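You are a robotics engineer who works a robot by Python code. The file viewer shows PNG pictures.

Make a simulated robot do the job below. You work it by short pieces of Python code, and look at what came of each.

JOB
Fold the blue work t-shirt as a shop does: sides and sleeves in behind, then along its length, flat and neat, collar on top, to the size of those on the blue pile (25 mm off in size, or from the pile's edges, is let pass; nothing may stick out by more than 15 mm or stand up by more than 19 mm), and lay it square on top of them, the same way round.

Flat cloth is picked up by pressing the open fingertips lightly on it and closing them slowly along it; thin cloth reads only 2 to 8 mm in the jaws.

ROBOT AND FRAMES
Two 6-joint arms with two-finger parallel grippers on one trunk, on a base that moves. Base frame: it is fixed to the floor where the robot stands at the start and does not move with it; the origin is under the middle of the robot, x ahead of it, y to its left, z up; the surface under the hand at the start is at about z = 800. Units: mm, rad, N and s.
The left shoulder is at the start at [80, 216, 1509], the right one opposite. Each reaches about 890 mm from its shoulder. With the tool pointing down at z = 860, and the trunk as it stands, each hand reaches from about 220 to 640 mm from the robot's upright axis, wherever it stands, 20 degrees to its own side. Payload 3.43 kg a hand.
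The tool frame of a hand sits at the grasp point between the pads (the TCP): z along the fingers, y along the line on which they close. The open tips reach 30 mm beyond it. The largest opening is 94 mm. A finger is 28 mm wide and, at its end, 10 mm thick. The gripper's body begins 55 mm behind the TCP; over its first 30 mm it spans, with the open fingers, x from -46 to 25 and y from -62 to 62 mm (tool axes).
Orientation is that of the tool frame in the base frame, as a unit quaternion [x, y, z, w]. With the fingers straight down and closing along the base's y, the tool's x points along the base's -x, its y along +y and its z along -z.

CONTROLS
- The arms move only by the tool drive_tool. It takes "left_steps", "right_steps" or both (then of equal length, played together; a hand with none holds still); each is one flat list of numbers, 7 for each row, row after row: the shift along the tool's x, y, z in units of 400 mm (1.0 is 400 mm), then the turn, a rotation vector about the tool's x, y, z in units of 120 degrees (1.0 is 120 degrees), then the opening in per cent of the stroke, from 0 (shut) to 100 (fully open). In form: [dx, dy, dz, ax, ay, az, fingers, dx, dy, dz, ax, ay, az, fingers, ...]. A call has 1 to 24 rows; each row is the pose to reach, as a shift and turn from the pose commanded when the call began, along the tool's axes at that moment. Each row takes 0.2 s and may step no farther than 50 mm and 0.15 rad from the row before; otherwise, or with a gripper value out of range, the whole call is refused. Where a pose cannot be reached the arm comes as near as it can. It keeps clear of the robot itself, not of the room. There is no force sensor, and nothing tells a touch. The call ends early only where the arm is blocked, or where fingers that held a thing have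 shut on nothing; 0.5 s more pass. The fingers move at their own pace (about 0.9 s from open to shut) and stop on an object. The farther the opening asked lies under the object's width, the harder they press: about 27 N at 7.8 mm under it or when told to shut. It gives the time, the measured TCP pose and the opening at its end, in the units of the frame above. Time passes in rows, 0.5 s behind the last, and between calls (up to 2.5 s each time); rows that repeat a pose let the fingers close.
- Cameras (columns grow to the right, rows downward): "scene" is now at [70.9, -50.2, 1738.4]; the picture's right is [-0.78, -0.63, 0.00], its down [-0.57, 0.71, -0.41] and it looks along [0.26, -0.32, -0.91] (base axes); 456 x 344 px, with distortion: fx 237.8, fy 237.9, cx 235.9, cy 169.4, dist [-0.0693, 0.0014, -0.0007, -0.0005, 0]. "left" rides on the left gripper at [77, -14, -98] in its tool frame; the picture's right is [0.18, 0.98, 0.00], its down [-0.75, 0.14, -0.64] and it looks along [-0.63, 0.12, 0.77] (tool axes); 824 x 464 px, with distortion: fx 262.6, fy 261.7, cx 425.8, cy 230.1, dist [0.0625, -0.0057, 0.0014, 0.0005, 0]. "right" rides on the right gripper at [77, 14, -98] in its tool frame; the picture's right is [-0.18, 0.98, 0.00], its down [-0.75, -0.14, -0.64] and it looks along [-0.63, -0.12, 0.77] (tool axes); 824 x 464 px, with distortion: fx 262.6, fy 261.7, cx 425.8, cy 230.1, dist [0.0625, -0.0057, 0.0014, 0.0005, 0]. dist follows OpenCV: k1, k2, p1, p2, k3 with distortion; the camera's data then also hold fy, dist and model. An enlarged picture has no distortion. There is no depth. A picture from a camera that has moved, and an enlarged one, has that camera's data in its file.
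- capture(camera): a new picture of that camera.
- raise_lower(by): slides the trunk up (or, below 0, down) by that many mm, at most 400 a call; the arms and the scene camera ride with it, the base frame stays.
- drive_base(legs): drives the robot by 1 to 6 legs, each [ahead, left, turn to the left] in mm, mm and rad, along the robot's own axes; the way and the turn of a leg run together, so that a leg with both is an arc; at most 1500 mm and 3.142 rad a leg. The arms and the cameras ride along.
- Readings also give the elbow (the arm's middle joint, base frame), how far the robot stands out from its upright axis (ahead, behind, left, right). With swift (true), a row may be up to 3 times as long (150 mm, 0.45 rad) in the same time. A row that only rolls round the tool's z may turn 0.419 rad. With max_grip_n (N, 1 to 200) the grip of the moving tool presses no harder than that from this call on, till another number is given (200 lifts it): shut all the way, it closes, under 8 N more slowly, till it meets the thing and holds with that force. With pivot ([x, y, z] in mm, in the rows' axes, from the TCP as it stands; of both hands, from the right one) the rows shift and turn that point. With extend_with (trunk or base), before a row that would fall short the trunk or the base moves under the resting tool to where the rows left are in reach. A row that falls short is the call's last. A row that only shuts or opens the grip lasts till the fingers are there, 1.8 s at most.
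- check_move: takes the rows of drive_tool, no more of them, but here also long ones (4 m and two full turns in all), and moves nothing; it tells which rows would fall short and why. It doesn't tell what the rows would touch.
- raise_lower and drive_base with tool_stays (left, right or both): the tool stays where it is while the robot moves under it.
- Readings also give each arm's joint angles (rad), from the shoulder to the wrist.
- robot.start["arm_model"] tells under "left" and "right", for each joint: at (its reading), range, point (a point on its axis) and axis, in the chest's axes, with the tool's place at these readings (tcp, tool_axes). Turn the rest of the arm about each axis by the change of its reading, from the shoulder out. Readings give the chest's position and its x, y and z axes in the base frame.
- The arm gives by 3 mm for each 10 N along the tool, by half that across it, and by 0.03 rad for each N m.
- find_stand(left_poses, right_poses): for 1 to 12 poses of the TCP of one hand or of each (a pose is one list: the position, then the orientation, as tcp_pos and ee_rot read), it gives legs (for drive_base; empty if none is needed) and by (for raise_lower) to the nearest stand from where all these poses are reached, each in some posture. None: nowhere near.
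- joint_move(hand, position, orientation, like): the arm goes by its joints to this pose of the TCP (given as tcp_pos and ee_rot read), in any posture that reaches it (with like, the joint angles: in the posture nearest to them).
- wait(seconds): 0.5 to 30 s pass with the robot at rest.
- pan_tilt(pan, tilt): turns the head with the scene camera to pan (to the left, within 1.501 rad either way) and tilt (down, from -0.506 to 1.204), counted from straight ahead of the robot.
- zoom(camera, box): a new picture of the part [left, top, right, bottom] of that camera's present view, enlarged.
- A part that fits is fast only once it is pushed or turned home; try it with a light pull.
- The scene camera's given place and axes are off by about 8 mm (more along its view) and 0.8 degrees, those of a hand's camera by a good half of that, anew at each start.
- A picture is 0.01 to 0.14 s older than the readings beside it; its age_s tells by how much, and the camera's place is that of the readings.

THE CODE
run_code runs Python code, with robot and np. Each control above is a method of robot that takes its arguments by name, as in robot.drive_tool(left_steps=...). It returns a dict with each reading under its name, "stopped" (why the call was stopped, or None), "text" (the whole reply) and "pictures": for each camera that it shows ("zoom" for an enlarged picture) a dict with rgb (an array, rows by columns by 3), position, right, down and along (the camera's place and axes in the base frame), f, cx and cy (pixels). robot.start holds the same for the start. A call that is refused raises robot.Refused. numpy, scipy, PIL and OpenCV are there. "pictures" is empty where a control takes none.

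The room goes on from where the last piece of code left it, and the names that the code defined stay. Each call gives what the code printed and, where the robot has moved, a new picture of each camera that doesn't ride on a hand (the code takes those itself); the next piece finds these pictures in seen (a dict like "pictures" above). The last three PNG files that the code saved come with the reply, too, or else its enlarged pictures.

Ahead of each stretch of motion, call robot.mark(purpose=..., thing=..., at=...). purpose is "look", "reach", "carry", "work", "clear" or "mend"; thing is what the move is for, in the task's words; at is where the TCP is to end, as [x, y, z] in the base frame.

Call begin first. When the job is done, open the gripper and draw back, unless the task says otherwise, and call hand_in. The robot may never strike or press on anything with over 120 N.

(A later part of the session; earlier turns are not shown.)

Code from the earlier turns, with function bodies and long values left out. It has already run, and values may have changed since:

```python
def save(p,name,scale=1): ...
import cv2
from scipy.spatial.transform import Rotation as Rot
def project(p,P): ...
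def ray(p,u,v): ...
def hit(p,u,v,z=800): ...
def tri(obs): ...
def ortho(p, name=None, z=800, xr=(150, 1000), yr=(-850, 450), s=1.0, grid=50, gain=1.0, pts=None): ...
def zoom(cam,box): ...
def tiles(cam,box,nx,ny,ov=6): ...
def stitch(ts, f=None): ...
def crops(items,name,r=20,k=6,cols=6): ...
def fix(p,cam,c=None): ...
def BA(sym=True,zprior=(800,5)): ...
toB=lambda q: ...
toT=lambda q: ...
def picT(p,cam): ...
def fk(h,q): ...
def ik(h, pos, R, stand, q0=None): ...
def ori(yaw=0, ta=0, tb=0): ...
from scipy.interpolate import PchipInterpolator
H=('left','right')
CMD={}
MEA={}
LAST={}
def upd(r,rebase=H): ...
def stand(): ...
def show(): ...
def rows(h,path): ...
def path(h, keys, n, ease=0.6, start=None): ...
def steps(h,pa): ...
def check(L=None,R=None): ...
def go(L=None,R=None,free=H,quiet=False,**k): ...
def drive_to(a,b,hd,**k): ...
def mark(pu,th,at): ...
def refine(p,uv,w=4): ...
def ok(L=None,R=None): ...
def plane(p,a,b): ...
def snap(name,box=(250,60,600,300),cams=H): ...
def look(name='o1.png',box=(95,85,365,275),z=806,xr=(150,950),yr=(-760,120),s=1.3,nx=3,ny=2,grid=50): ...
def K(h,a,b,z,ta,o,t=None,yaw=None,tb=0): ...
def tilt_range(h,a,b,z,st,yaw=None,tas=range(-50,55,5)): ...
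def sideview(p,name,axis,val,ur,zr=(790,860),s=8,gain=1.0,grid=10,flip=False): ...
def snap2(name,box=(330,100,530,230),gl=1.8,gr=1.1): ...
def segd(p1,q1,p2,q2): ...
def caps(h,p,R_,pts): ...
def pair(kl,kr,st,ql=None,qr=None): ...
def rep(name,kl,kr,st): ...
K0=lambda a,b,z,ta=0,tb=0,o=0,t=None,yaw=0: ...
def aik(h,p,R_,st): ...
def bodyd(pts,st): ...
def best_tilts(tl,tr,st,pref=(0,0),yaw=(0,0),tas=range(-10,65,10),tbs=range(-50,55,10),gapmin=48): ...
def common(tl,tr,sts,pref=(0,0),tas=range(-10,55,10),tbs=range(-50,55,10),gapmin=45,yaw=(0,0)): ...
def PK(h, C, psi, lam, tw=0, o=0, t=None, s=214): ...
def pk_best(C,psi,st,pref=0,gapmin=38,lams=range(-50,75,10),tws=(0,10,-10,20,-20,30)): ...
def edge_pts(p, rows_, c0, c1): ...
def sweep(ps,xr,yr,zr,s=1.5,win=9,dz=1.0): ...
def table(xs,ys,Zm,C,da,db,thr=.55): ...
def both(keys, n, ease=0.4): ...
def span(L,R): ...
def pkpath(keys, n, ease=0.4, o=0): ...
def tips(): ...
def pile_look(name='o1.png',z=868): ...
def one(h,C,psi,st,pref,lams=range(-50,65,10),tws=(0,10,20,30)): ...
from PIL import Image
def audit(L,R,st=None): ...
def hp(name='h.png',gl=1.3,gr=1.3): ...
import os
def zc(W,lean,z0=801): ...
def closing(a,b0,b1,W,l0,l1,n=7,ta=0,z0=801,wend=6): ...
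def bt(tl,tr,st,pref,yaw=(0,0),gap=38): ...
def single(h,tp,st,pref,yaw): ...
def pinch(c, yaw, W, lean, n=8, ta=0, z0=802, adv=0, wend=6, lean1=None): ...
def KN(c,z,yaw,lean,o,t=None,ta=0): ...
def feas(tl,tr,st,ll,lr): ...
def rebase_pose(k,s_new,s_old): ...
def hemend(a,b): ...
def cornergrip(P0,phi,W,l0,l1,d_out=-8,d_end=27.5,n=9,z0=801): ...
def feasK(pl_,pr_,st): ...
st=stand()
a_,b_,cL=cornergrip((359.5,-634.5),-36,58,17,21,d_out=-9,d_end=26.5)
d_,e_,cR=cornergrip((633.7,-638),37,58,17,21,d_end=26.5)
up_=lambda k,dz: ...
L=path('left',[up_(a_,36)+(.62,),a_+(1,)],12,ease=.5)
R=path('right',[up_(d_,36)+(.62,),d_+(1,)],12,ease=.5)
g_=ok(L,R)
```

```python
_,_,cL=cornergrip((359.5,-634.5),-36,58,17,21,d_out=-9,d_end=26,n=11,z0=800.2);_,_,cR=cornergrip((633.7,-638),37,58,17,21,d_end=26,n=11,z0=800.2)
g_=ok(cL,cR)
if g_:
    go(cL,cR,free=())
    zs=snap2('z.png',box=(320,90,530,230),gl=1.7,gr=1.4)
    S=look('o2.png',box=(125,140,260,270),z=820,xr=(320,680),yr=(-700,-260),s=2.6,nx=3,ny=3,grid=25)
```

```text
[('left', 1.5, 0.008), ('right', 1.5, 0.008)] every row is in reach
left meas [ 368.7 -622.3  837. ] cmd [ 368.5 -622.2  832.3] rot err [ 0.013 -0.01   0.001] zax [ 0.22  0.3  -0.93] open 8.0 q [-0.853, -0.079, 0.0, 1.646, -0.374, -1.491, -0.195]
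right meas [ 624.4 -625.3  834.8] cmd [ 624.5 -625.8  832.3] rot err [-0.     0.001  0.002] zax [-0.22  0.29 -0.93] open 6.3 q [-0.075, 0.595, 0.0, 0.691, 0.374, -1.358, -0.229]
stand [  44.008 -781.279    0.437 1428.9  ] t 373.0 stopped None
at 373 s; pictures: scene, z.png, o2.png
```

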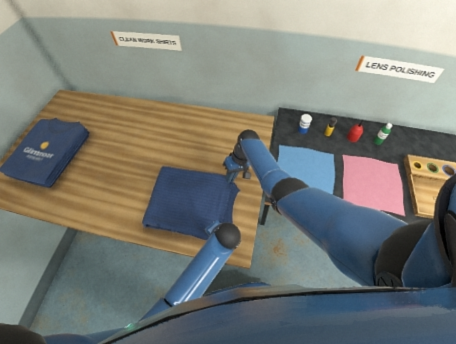

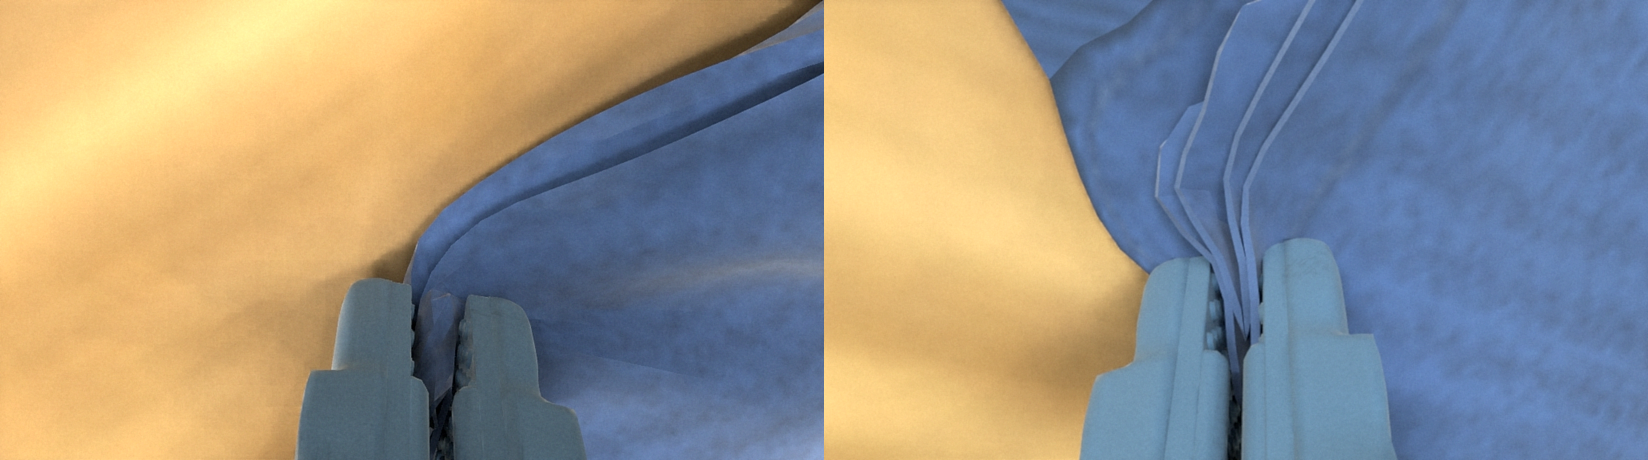

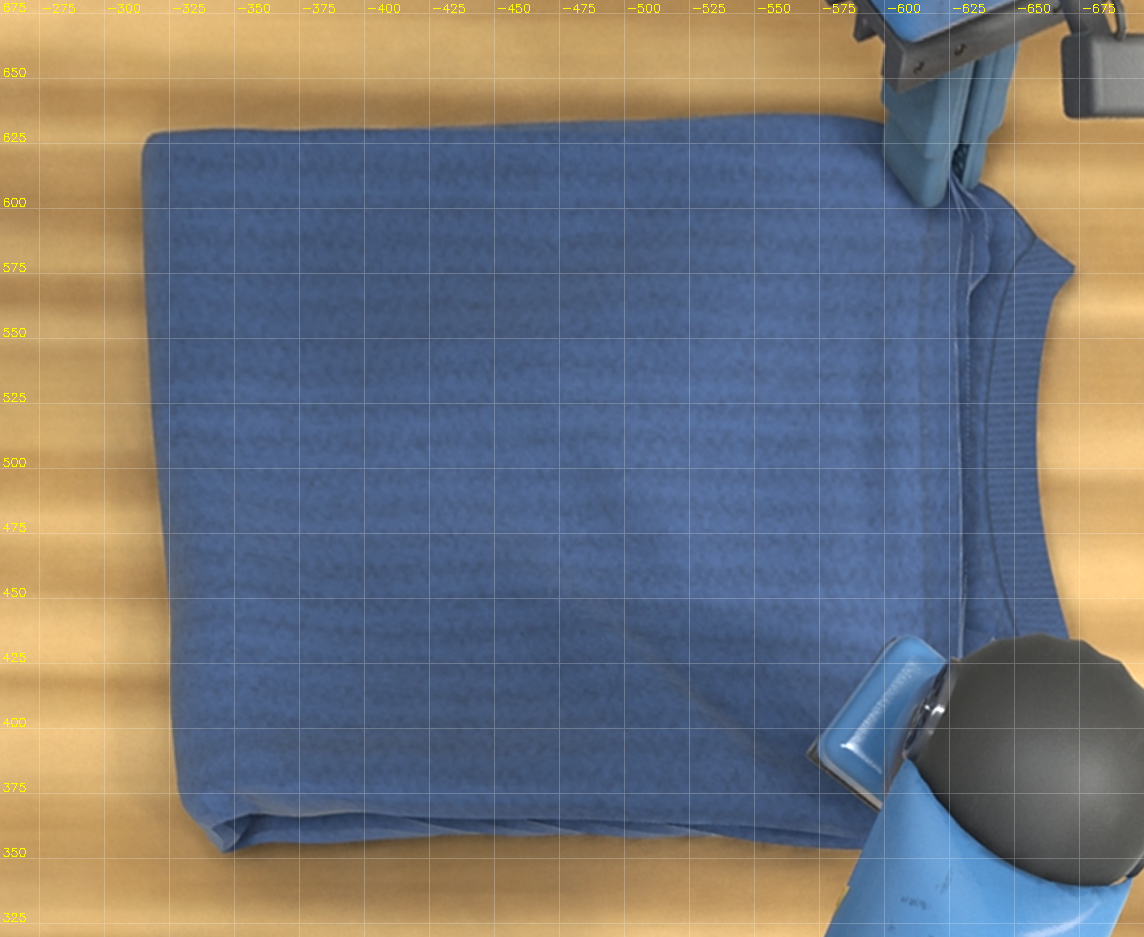

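```python
def PQ(h,C,psi,lam,tw,phi,s,o=0):
    # hand on a shoulder corner; phi>0: toe-in as at the pick-up; tw>0: tips lean toward the middle
    sg=1 if h=='right' else -1
    Rz=Rot.from_euler('z',psi,degrees=True).as_matrix();R_=Rz@ori(sg*phi,-sg*tw,lam)
    tp=np.array(C,float)+sg*s/2*Rz[:,0]
    return (tp-30*R_[:,2],R_,o)
def pqpath(keys,n,ease=.4,o=0):
    # keys: (t,a,b,z,psi,lamL,twL,lamR,twR,phi,s)
    Kk=np.array(keys,float);t=np.arange(1,n+1)/n;t=np.clip(t-ease*np.sin(2*np.pi*t)/(2*np.pi),0,1)
    V=PchipInterpolator(Kk[:,0],Kk[:,1:])(t)
    return [[PQ(h,v[:3],v[3],*(v[4:6] if h=='left' else v[6:8]),v[8],v[9],o) for v in V] for h in H]
tl,tr=tips();C0=(tl+tr)/2;psi0=np.degrees(np.arctan2(tr[1]-tl[1],tr[0]-tl[0]));s0_=np.linalg.norm(tr-tl);print(C0,psi0,s0_)
q0=(0,C0[0],C0[1],C0[2],psi0,17.2,12.2,17.0,12.5,36,s0_)
for h in H:
    k=PQ(h,C0,psi0,17.1,12.3,36,s0_);print(np.round(k[0]-CMD[h][0],1),round(Rot.from_matrix(k[1].T@CMD[h][1]).magnitude(),3))
q1=(1,C0[0],-575,890,0,4,10,4,6,26,245)
L,R=pqpath([q0,(.35,C0[0],-610,830,psi0,14,12,14,11,34,s0_+1),q1],9,ease=.6)
g_=ok(L,R)
mark('carry','folded blue work t-shirt: lift it by the collar end',(497,-575,920))
if g_:
    go(L,R,free=())
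    pl,pr=hp()
    Image.fromarray(cv2.resize(np.clip(zoom('scene',(135,140,265,260))['rgb']*1.4,0,255).astype(np.uint8),(1200,913),interpolation=cv2.INTER_CUBIC)).save('s.png')
```

```text
[ 496.41761298 -615.35051744  804.32123142] -0.8878315749119718 243.29960196836393
[-0.2  0.2  0. ] 0.047
[-0.2 -0.1  0. ] 0.008
[('left', 17.8, 0.064), ('right', 18.5, 0.061)] every row is in reach
left meas [ 368.1 -576.8  919.7] cmd [ 368.7 -577.1  919.5] rot err [ 0.009 -0.002  0.005] zax [ 0.17  0.08 -0.98] open 6.3 q [-0.572, -0.119, 0.0, 1.983, -0.103, -1.7, -0.342]
right meas [ 622.6 -576.4  918.8] cmd [ 622.1 -577.1  919.8] rot err [-0.002  0.005 -0.001] zax [-0.11  0.07 -0.99] open 4.8 q [-0.243, 0.625, 0.0, 0.955, 0.122, -1.621, 0.227]
stand [  45.51  -780.536    0.437 1428.9  ] t 375.3 stopped None
at 376 s; pictures: scene, h.png, s.png
```

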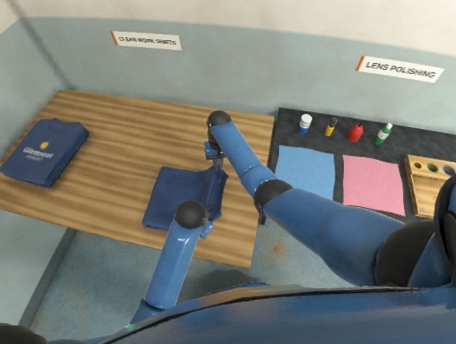

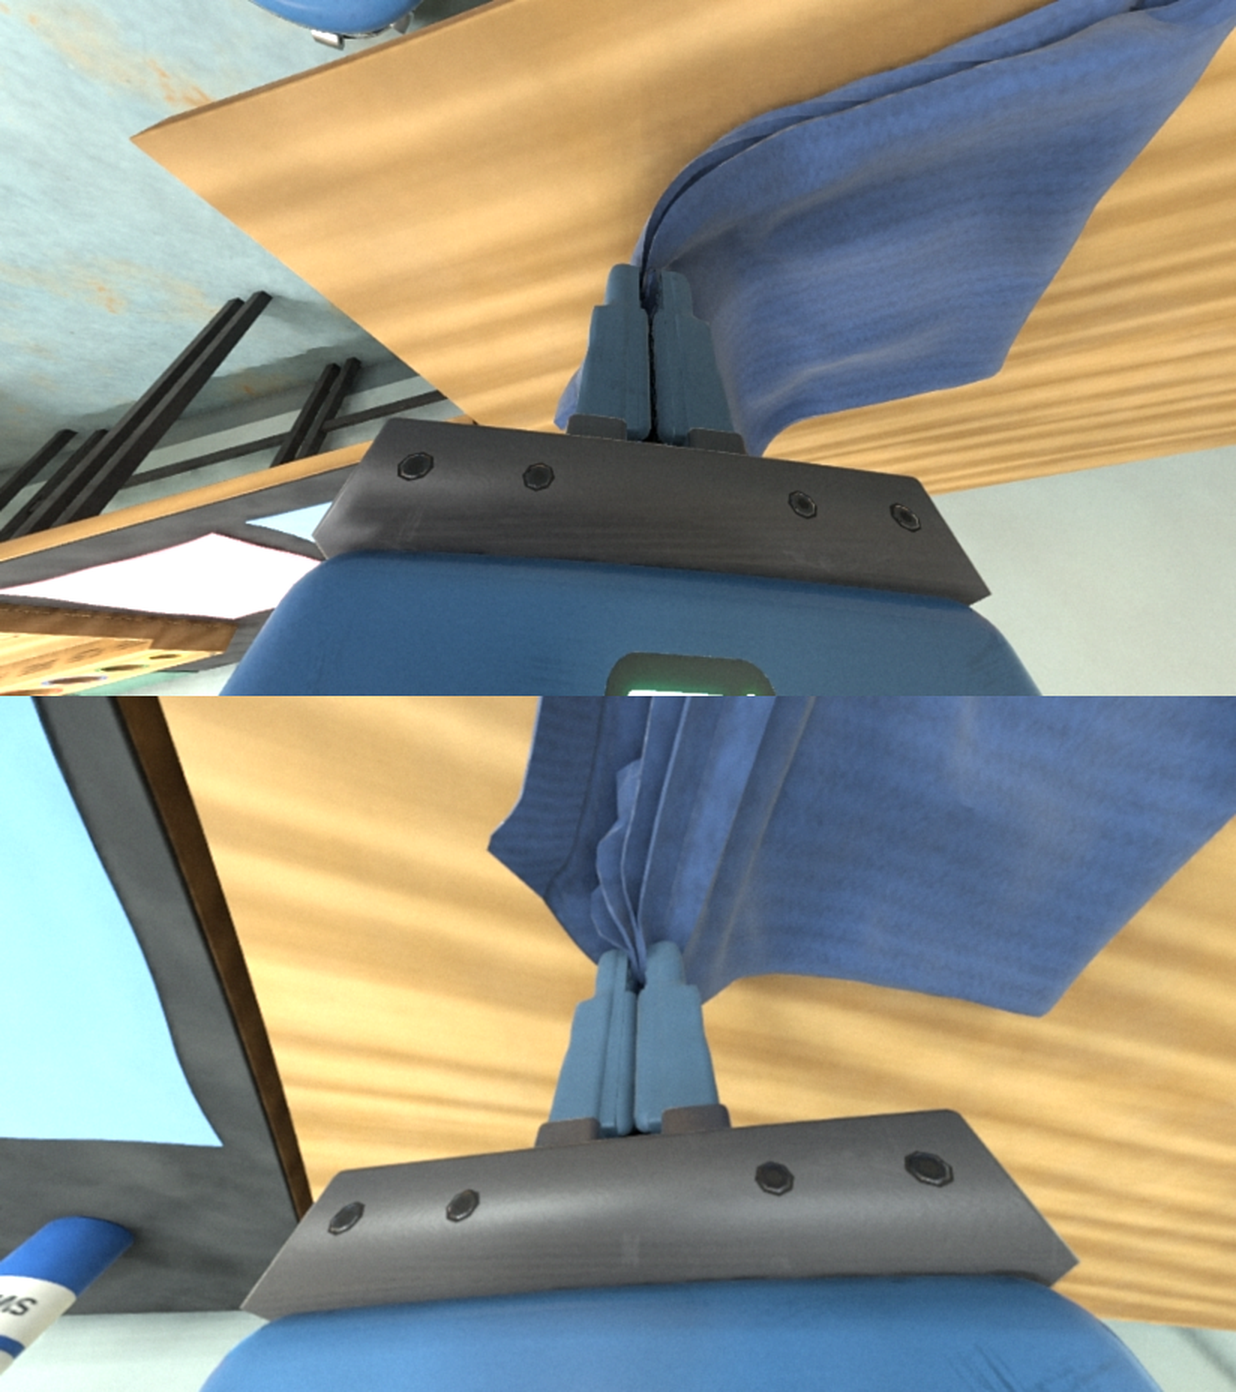

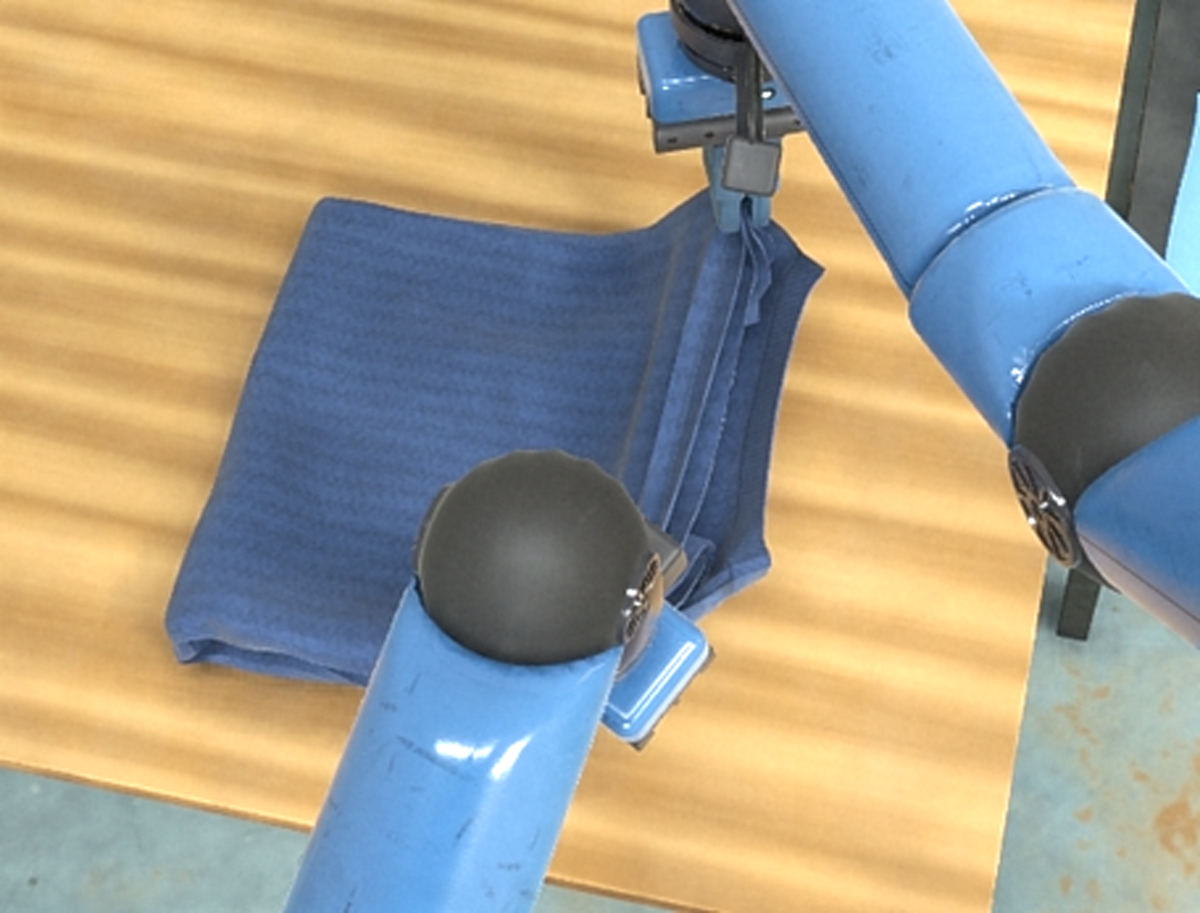

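```python
zr=zoom('right',(310,70,500,230));zs_=zoom('scene',(200,150,232,182));zl=zoom('left',(350,130,520,260))
PR=picT(zr,'right');PS=picT(zs_,'scene')
A=cv2.resize(np.clip(zr['rgb']*1.6,0,255).astype(np.uint8),(1400,782),interpolation=cv2.INTER_CUBIC)
B=cv2.resize(np.clip(zs_['rgb']*1.6,0,255).astype(np.uint8),(1027,782),interpolation=cv2.INTER_CUBIC)
Image.fromarray(A).save('z.png');Image.fromarray(B).save('s.png')
r=robot.capture(camera='right');print(r['right_opening'],r['left_opening'])
```

```text
Traceback (most recent call last):
  File "code147", line 7, in <module>
    r=robot.capture(camera='right');print(r['right_opening'],r['left_opening'])
                                          ~^^^^^^^^^^^^^^^^^
KeyError: 'right_opening'
at 376 s; pictures: z.png, s.png
```

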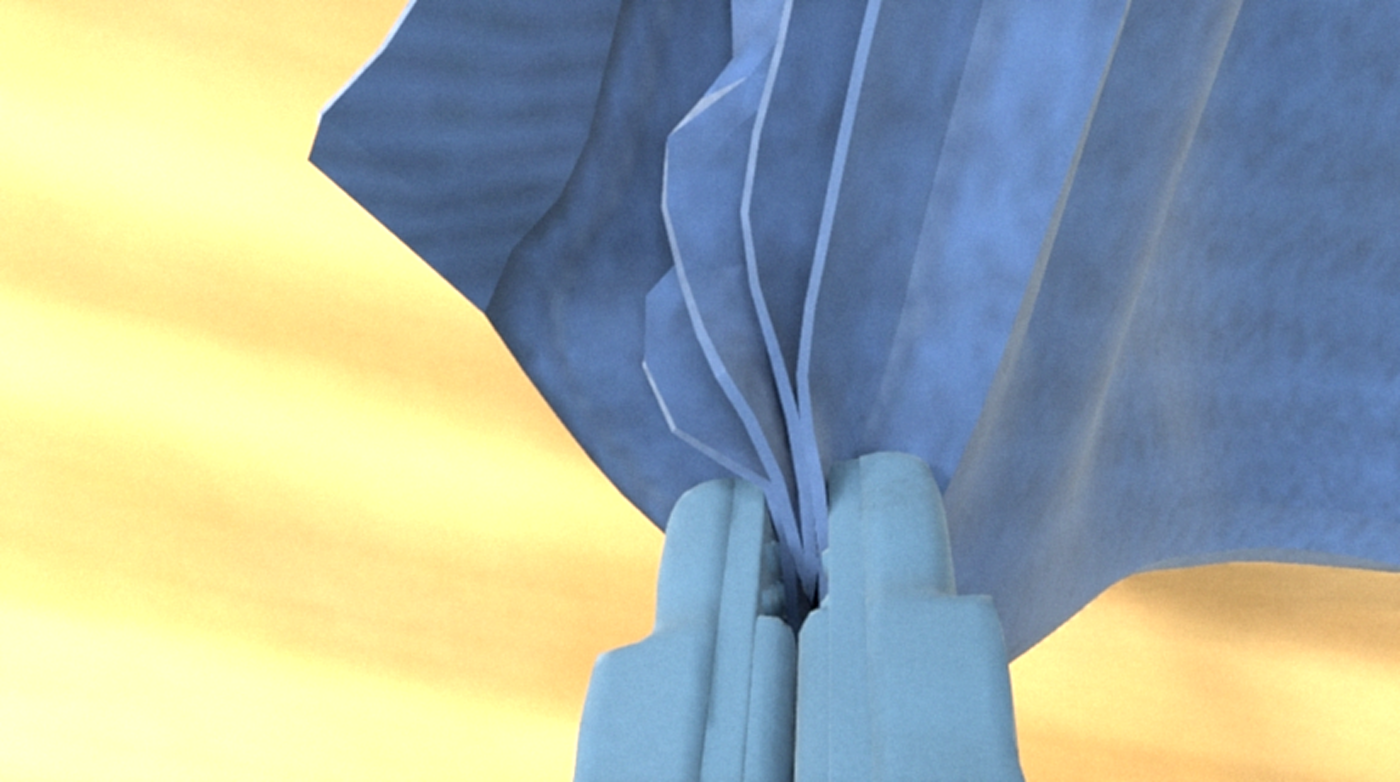

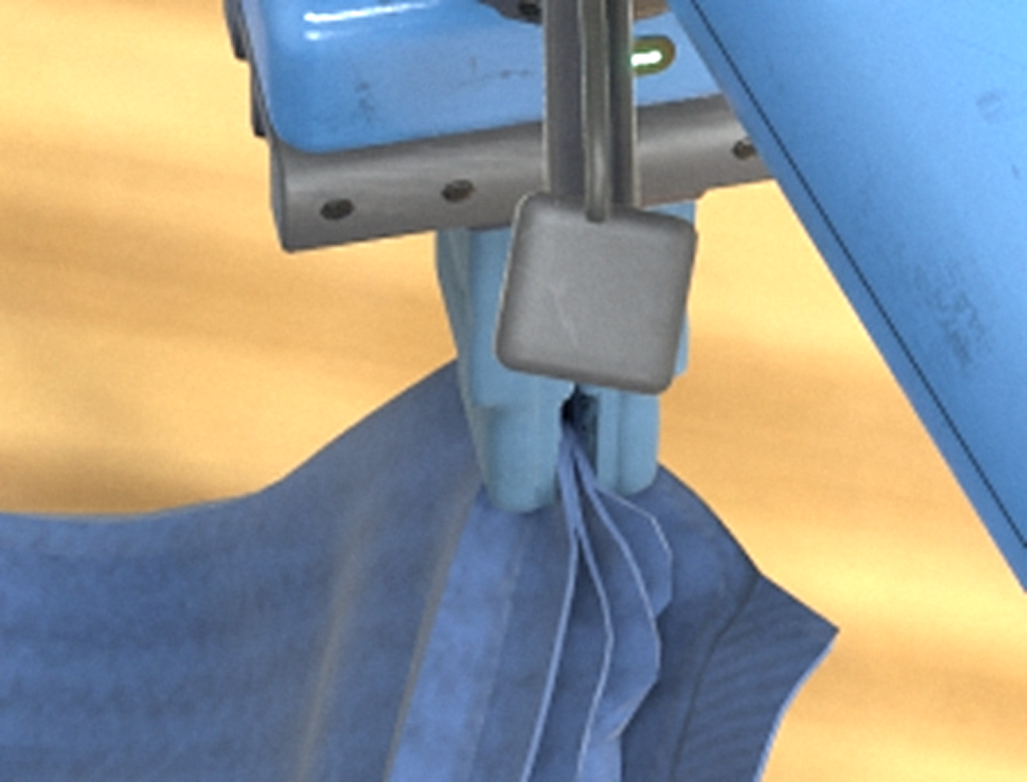

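```python
kr_=zr['rgb'].shape[1]/1400;ks_=zs_['rgb'].shape[1]/1027
p,R_=MEA['right'][0],MEA['right'][1]
for nm,(ur,vr),(us,vs) in [('collar base',(488,315),(762,575)),('collar tip',(310,158),(838,630)),('flap edge',(672,430),(655,520))]:
    X,e=tri([(PR,ur*kr_,vr*kr_),(PS,us*ks_,vs*ks_)]);print(nm,np.round(X,1),np.round(e,1),'tool',np.round(R_.T@(X-p),1))
# shoulder edge: rays of the right camera against the planes through the scene camera's outline
sc=[(762,575),(740,545),(712,508),(685,484),(660,464)]
for ur,vr in [(545,395),(590,455),(625,497),(662,527)]:
    best=None
    for i in range(len(sc)-1):
        for f in np.linspace(0,1,21):
            us,vs=np.array(sc[i])*(1-f)+np.array(sc[i+1])*f
            X,e=tri([(PR,ur*kr_,vr*kr_),(PS,us*ks_,vs*ks_)])
            if best is None or sum(e)<best[0]: best=(sum(e),X,i+f)
    print(np.round(best[1],1),round(best[0],2),best[2],'tool',np.round(R_.T@(best[1]-p),1))
```

```text
collar base [ 599.5 -612.6  898.2] [0.2 0.2] tool [ 35.2 -24.6  20.5]
collar tip [ 588.6 -627.5  904.3] [0.3 0.3] tool [ 52.  -32.5  14.6]
flap edge [ 606.2 -593.8  898.2] [0.3 0.3] tool [ 20.9 -10.7  21. ]
[ 614.  -607.1  874.9] 0.0 0.25 tool [ 18.3 -28.6  42.4]
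[ 614.6 -601.2  888.3] 0.01 1.8 tool [ 16.  -22.1  29.4]
[ 620.3 -596.5  883.8] 0.01 2.5 tool [  8.6 -20.8  33.6]
[ 620.6 -592.2  888.9] 0.03 3.55 tool [  6.7 -16.6  28.8]
at 376 s; pictures: none, as the robot has not moved
```

```python
def pq_best(C,psi,st,phi,s=245,pref=(0,0),gapmin=36,lams=range(-30,65,5),tws=(0,5,10,15,20,25,30,35,-5,-10,-15,-20)):
    st=np.array(st,float);cand=[]
    for h in H:
        c=[]
        for lam in lams:
            for tw in tws:
                p,R_,_=PQ(h,C,psi,lam,tw,phi,s);o=aik(h,p,R_,st)
                if o and o[0]>.05 and bodyd(o[1],st)>192: c.append((np.hypot(1.2*(tw-pref[1]),lam-pref[0]),lam,tw,caps(h,p,R_,o[1])))
        c.sort(key=lambda x:x[0]);cand.append(c[:10])
    prs=sorted(((a[0]+b[0],i,j) for i,a in enumerate(cand[0]) for j,b in enumerate(cand[1])))
    for cst,i,j in prs[:40]:
        a,b=cand[0][i],cand[1][j];g=min(segd(x[0],x[1],y[0],y[1])-x[2]-y[2] for x in a[3] for y in b[3])
        if g>=gapmin: return (a[1:3],b[1:3],int(g))
    return None,len(cand[0]),len(cand[1])
st=stand();st[3]=1507
for C,psi,phi in [((496,-575,968),0,26),((498,-510,1030),0,15),((500,-460,1085),-4,5),((505,-440,1125),-15,0),((515,-430,1150),-35,0),((530,-425,1168),-52,0),((540,-420,1175),-66.5,0),((570,-408,1175),-66.5,0)]:
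    print(C,psi,pq_best(C,psi,st,phi,pref=(0,5)))
print('pile')
for a1 in (-220,-160,-100):
    print(a1,[pq_best(C,-91.5,(a1,150,0,1507),0,pref=(0,0)) for C in((432,266,1160),(490,265,1095),(550,263,1035))])
for a1,ch in ((100,1507),(100,1420),(100,1340),(40,1420)):
    print(a1,ch,[pq_best(C,-91.5,(a1,150,0,ch),ph,pref=(pf,0)) for C,ph,pf in(((550,263,1035),0,0),((630,261,960),-15,-10),((725,259,878),-30,-25))])
```

```text
(496, -575, 968) 0 ((0, 5), (0, 5), 95)
(498, -510, 1030) 0 ((0, 10), (0, 5), 115)
(500, -460, 1085) -4 ((10, 15), (0, 5), 124)
(505, -440, 1125) -15 ((20, 15), (0, 5), 129)
(515, -430, 1150) -35 ((25, 10), (5, 5), 117)
(530, -425, 1168) -52 ((25, 5), (15, 5), 100)
(540, -420, 1175) -66.5 ((25, 5), (15, 15), 124)
(570, -408, 1175) -66.5 ((20, 5), (15, 5), 98)
pile
-220 [((15, 0), (5, 5), 88), ((0, 0), (5, 0), 75), ((15, 0), (20, 10), 98)]
-160 [((25, 0), (15, 10), 100), ((0, 0), (0, 0), 75), ((0, 0), (5, 5), 86)]
-100 [((30, 0), (25, 5), 86), ((10, 0), (5, 0), 75), ((0, 0), (0, 0), 75)]
100 1507 [((10, 0), (5, 5), 86), ((-10, 0), (-10, 0), 79), ((0, 0), (5, 10), 114)]
100 1420 [((25, 0), (20, 10), 98), ((5, -5), (0, 5), 79), ((-10, 0), (-5, 0), 91)]
100 1340 [((40, 20), (35, 10), 147), ((20, -5), (15, 10), 91), ((-20, 0), (-15, 0), 91)]
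40 1420 [((20, -10), (20, 0), 50), ((0, 0), (-10, 0), 83), ((5, 0), (5, 10), 115)]
at 376 s; pictures: none, as the robot has not moved
```

```python
mark('carry','folded blue work t-shirt: lift it by the collar end and turn it',(545,-418,1203))
r=robot.raise_lower(by=78);upd(r);show()
tl,tr=tips();C0=(tl+tr)/2;print(C0,np.linalg.norm(tr-tl))
keys=[(0,C0[0],C0[1],C0[2],0,4,10,4,6,26,245),(.2,498,-512,1030,0,2,11,1,5,15,245),(.38,500,-462,1087,-4,11,15,1,5,6,246),(.54,506,-440,1127,-15,21,15,3,5,0,246),(.7,516,-430,1152,-35,25,10,7,5,0,246),(.85,530,-424,1168,-52,26,6,15,5,0,246),(1,545,-418,1175,-66.5,25,5,20,5,0,246)]
L,R=pqpath(keys,24,ease=.45)
g_=ok(L,R);print(min(x[0] for x in audit(L,R)),min(x[1] for x in audit(L,R)))
if g_ and LAST['right_opening']>4.3:
    go(L,R,free=())
pl,pr=hp()
Image.fromarray(cv2.resize(np.clip(zoom('scene',(100,70,280,230))['rgb']*1.4,0,255).astype(np.uint8),(1200,913),interpolation=cv2.INTER_CUBIC)).save('s.png')
```

```text
left meas [ 367.8 -577.3  997. ] cmd [ 367.8 -577.3  997. ] rot err [0. 0. 0.] zax [ 0.18  0.07 -0.98] open 6.3 q [-0.569, -0.122, 0.0, 1.983, -0.094, -1.695, -0.344]
right meas [ 621.9 -576.3  996.4] cmd [ 621.9 -576.3  996.4] rot err [0. 0. 0.] zax [-0.11  0.07 -0.99] open 4.8 q [-0.243, 0.623, 0.0, 0.956, 0.122, -1.62, 0.227]
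stand [  45.541 -780.733    0.437 1507.   ] t 377.4 stopped None
[ 495.85513206 -574.6995853   967.09582371] 245.59677970370458
[('left', 23.8, 0.125), ('right', 21.2, 0.137)] every row is in reach
0.07 0.05
left meas [ 483.9 -308.  1202.6] cmd [ 483.3 -307.8 1202.1] rot err [0.003 0.001 0.002] zax [ 0.42  0.09 -0.9 ] open 6.3 q [0.108, 0.421, 0.0, 1.929, 0.15, -1.923, -1.641]
right meas [ 585.5 -538.3 1204.1] cmd [ 585.7 -537.3 1203.1] rot err [-0.003 -0.003 -0.   ] zax [ 0.28  0.21 -0.94] open 4.6 q [-0.408, 0.538, 0.0, 1.752, -0.073, -1.936, 1.953]
stand [  45.838 -780.687    0.437 1506.9  ] t 384.1 stopped None
at 385 s; pictures: scene, h.png, s.png
```

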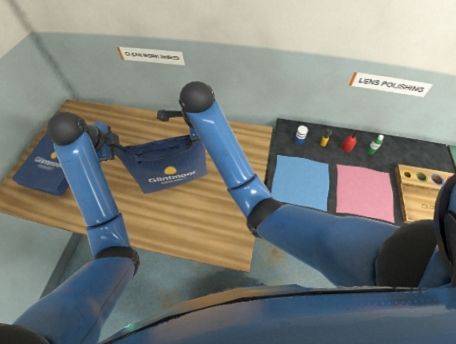

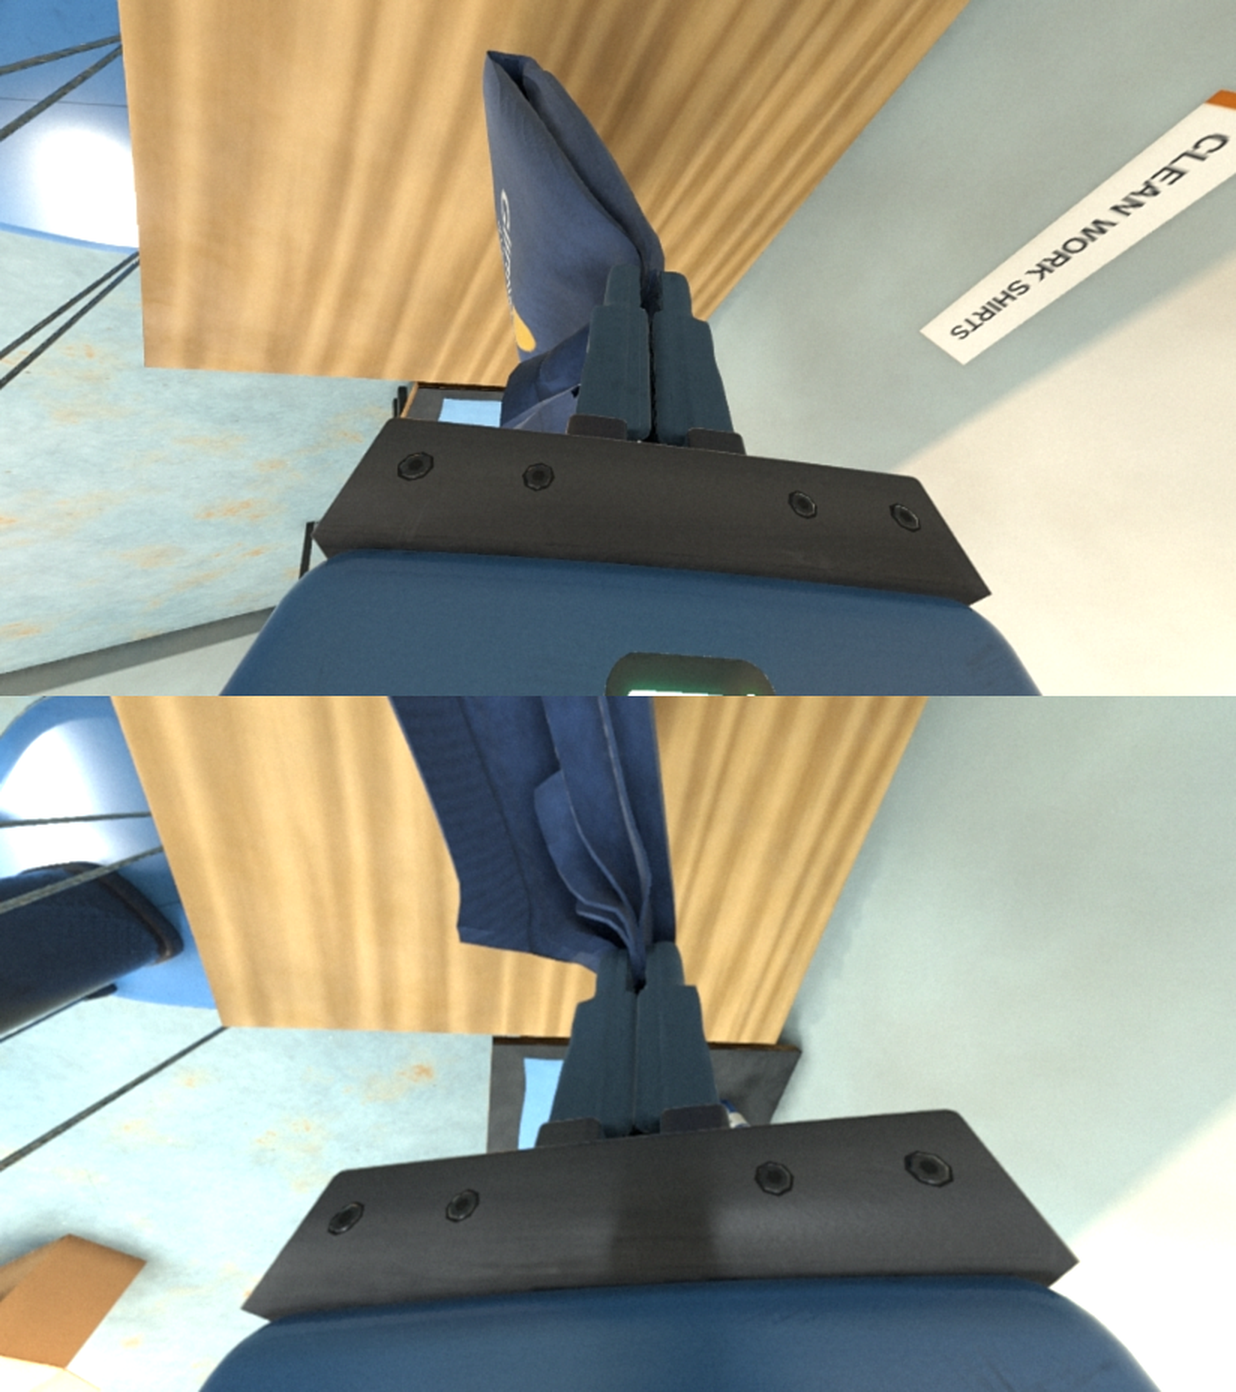

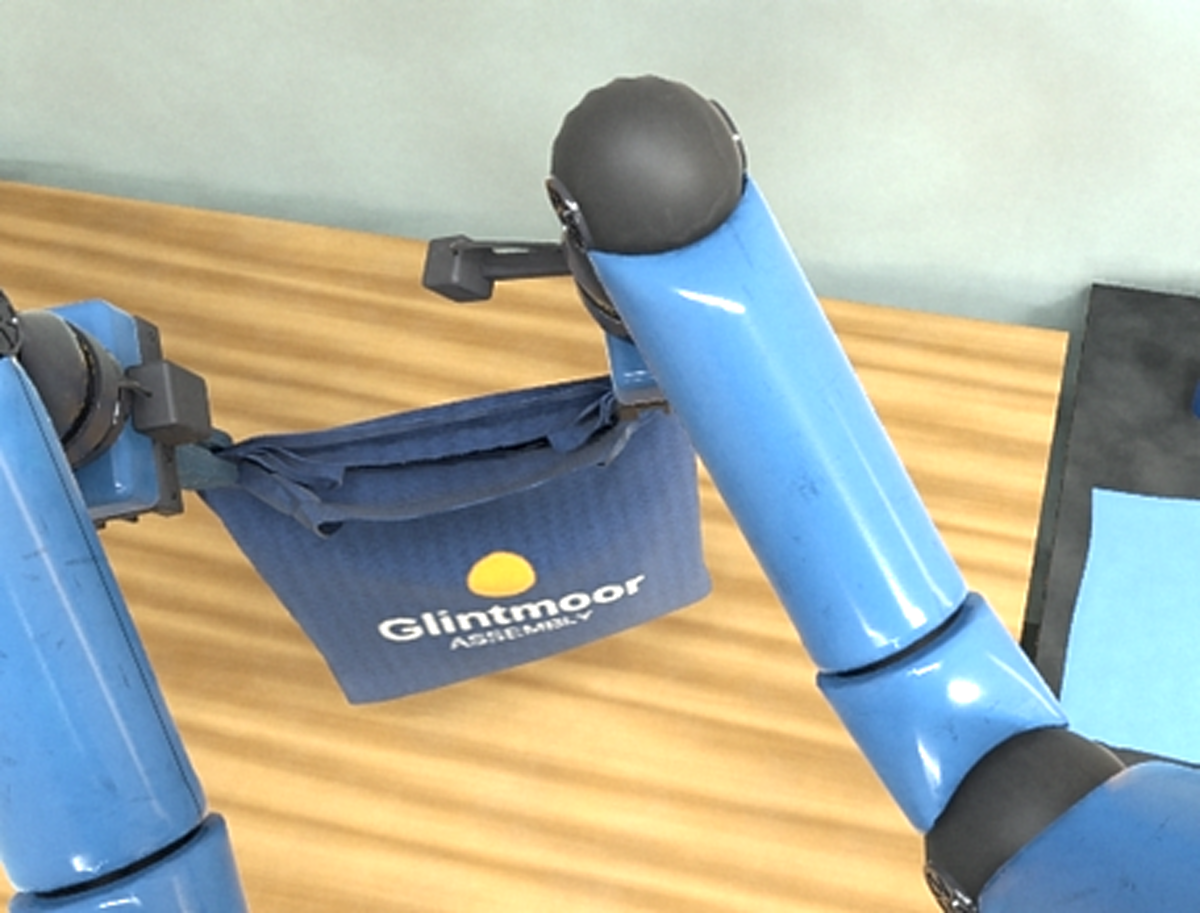

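```python
zl=zoom('left',(290,10,400,110));zs_=zoom('scene',(135,165,175,205));PL=picT(zl,'left');PS=picT(zs_,'scene')
zs2=zoom('scene',(185,150,225,190));PS2=picT(zs2,'scene')
print(zl['rgb'].shape,zs_['rgb'].shape)
H_=460
Image.fromarray(np.hstack([np.clip(zl['rgb']*1.6,0,255).astype(np.uint8),np.pad(np.clip(zs_['rgb']*1.4,0,255).astype(np.uint8),((0,H_-zs_['rgb'].shape[0]),(0,0),(0,0))),np.pad(np.clip(zs2['rgb']*1.4,0,255).astype(np.uint8),((0,H_-zs2['rgb'].shape[0]),(0,0),(0,0)))])).save('z.png')
```

```text
(460, 824, 3) (347, 456, 3)
at 385 s; pictures: z.png
```

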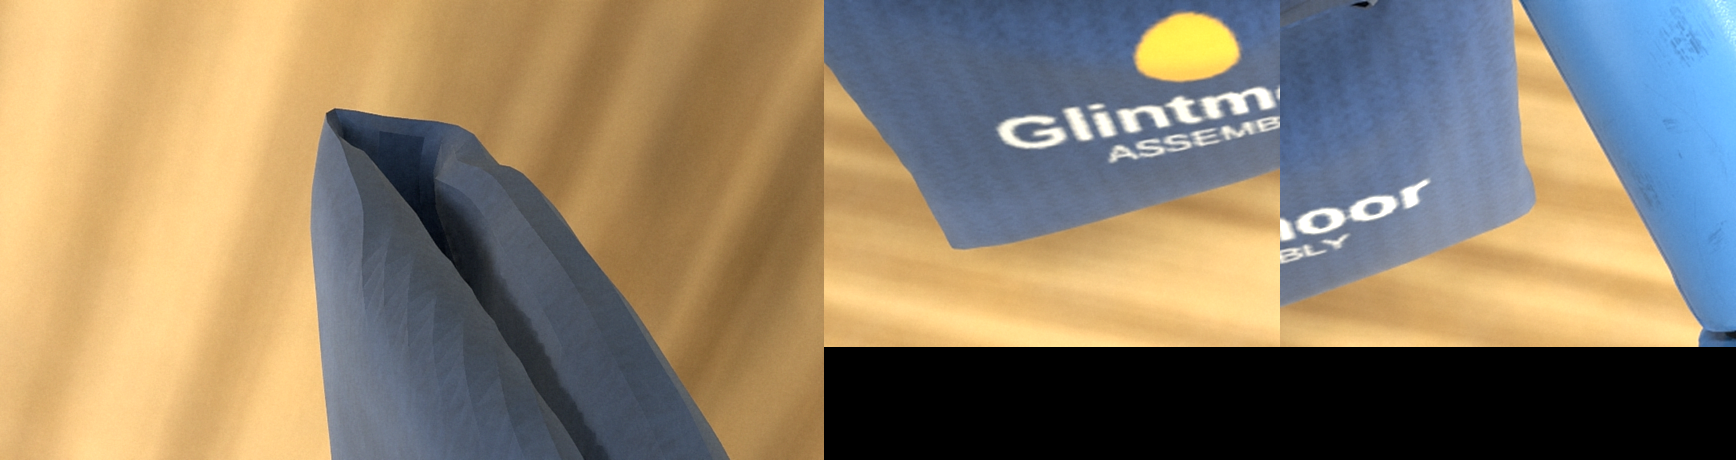

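```python
X,e=tri([(PL,332,111),(PS,955-824,247)]);print(np.round(X,1),np.round(e,1))
tl,tr=tips();Cc=(tl+tr)/2;ps=np.arctan2(tr[1]-tl[1],tr[0]-tl[0]);Rz=Rot.from_euler('z',ps).as_matrix()
print('left corner rel',np.round(Rz.T@(X-Cc),1))
for z in (X[2],X[2]-10):
    Y=hit(PS2,1533-1280,206,z);print('right corner rel',np.round(Rz.T@(np.array([Y[0],Y[1],z])-Cc),1))
print(Cc,np.degrees(ps))
```

```text
[ 485.1 -290.7  900.6] [0.8 0.8]
left corner rel [-140.6   -4.1 -274.4]
right corner rel [ 129.5   33.2 -274.4]
right corner rel [ 129.3   39.3 -284.4]
[ 545. -418. 1175.] -66.5
at 385 s; pictures: none, as the robot has not moved
```

```python
mark('carry','folded blue work t-shirt: to the blue pile',(416,262,1203))
drive_to(-180,143,0.0);tl,tr=tips();print(tl,tr)
S=stitch(tiles('scene',(90,70,250,220),3,3));Image.fromarray(np.clip(S['rgb']*1.3,0,255).astype(np.uint8)).save('s.png')
pl,pr=hp()
```

```text
left meas [ 409.8  382.9 1202.4] cmd [ 409.8  382.9 1202.4] rot err [0. 0. 0.] zax [ 0.42 -0.09 -0.9 ] open 6.1 q [0.108, 0.422, 0.0, 1.929, 0.15, -1.923, -1.641]
right meas [ 408.   131.5 1203.3] cmd [ 408.   131.5 1203.3] rot err [0. 0. 0.] zax [ 0.34  0.08 -0.94] open 4.6 q [-0.41, 0.539, 0.0, 1.749, -0.073, -1.934, 1.953]
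stand [-183.865  131.774    0.015 1506.9  ] t 390.5 stopped None
[ 422.35315575  380.16735135 1175.30185016] [ 418.27650939  133.88384589 1175.21523024]
at 391 s; pictures: scene, s.png, h.png
```

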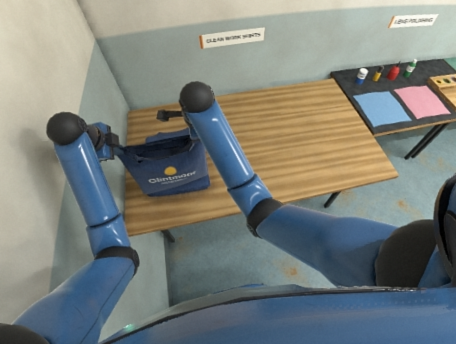

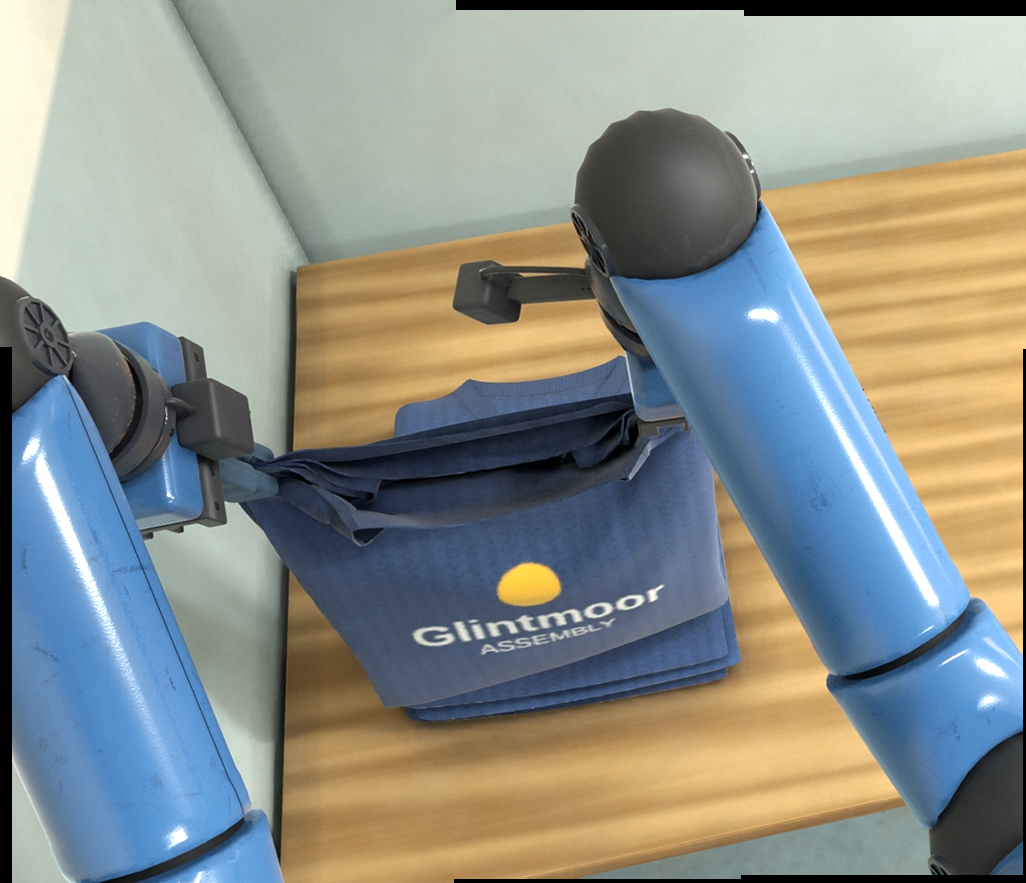

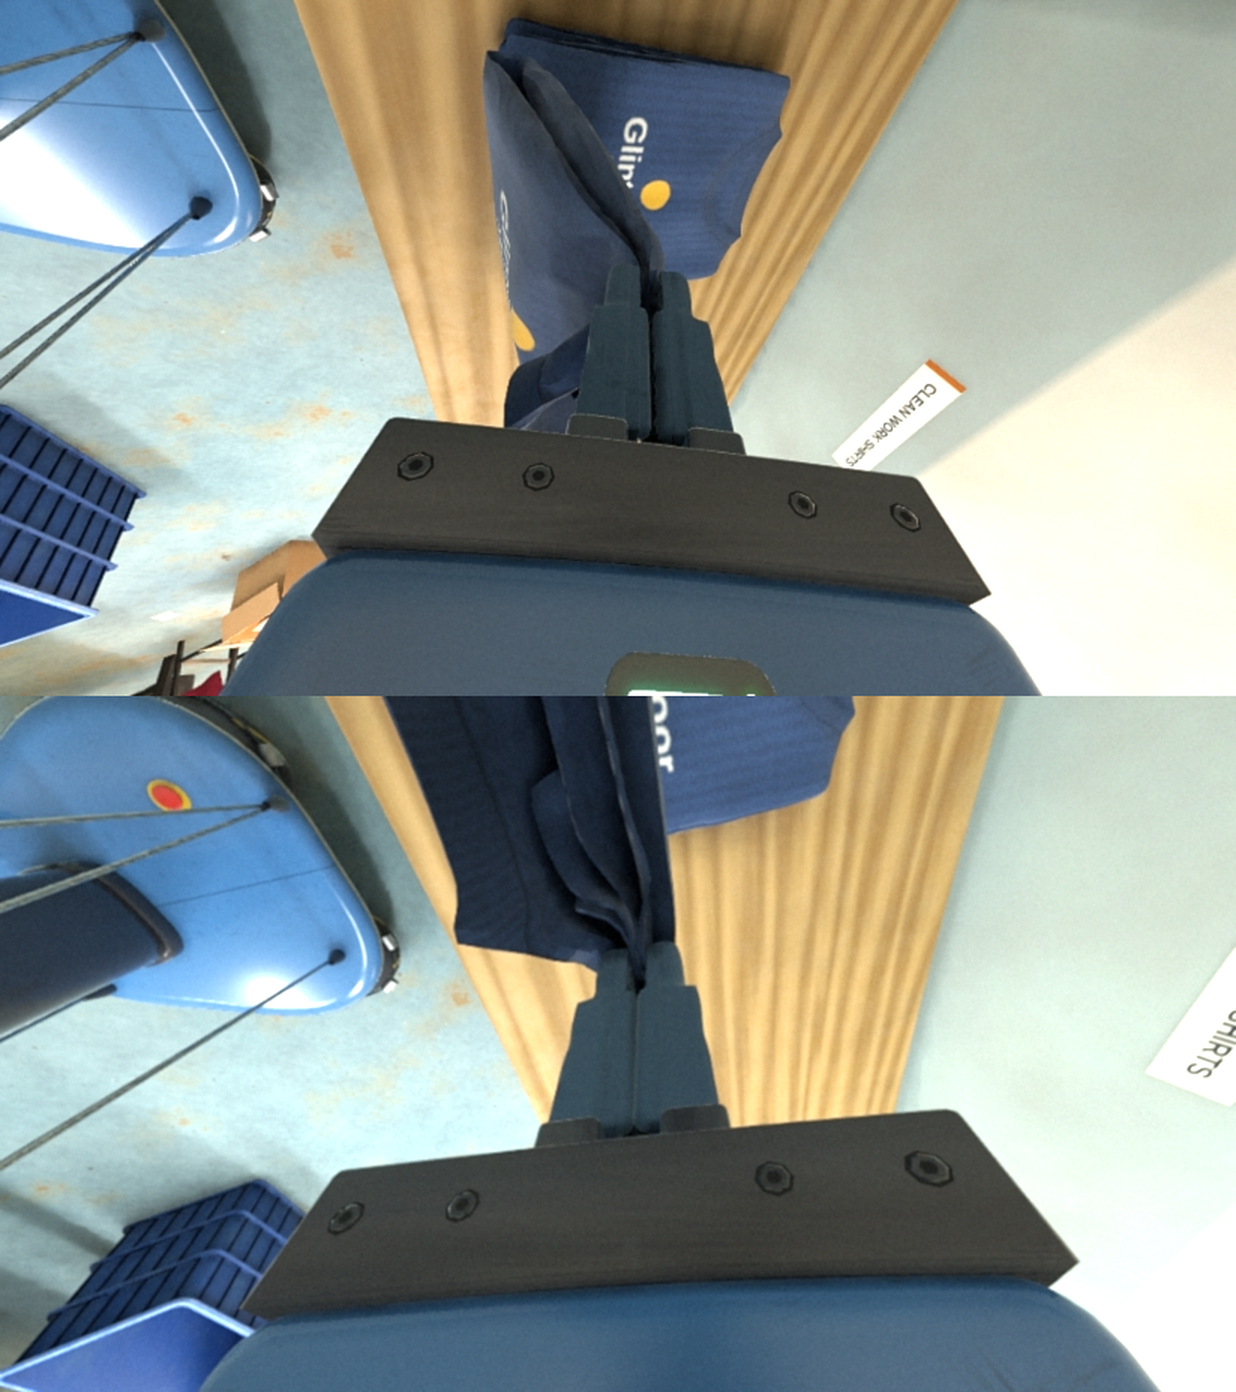

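```python
zl=zoom('left',(290,0,560,210));PL=picT(zl,'left');PS=picT(S,'scene')
ortho(PL,'a.png',z=852,xr=(380,820),yr=(90,450),s=2,grid=25,gain=1.7);ortho(PS,'b.png',z=852,xr=(380,820),yr=(90,450),s=2,grid=25,gain=1.4)
Image.fromarray(np.hstack([np.array(Image.open(f)) for f in('a.png','b.png')])).save('o1.png')
for f in('a.png','b.png'): os.remove(f)
```

```text
at 391 s; pictures: o1.png
```

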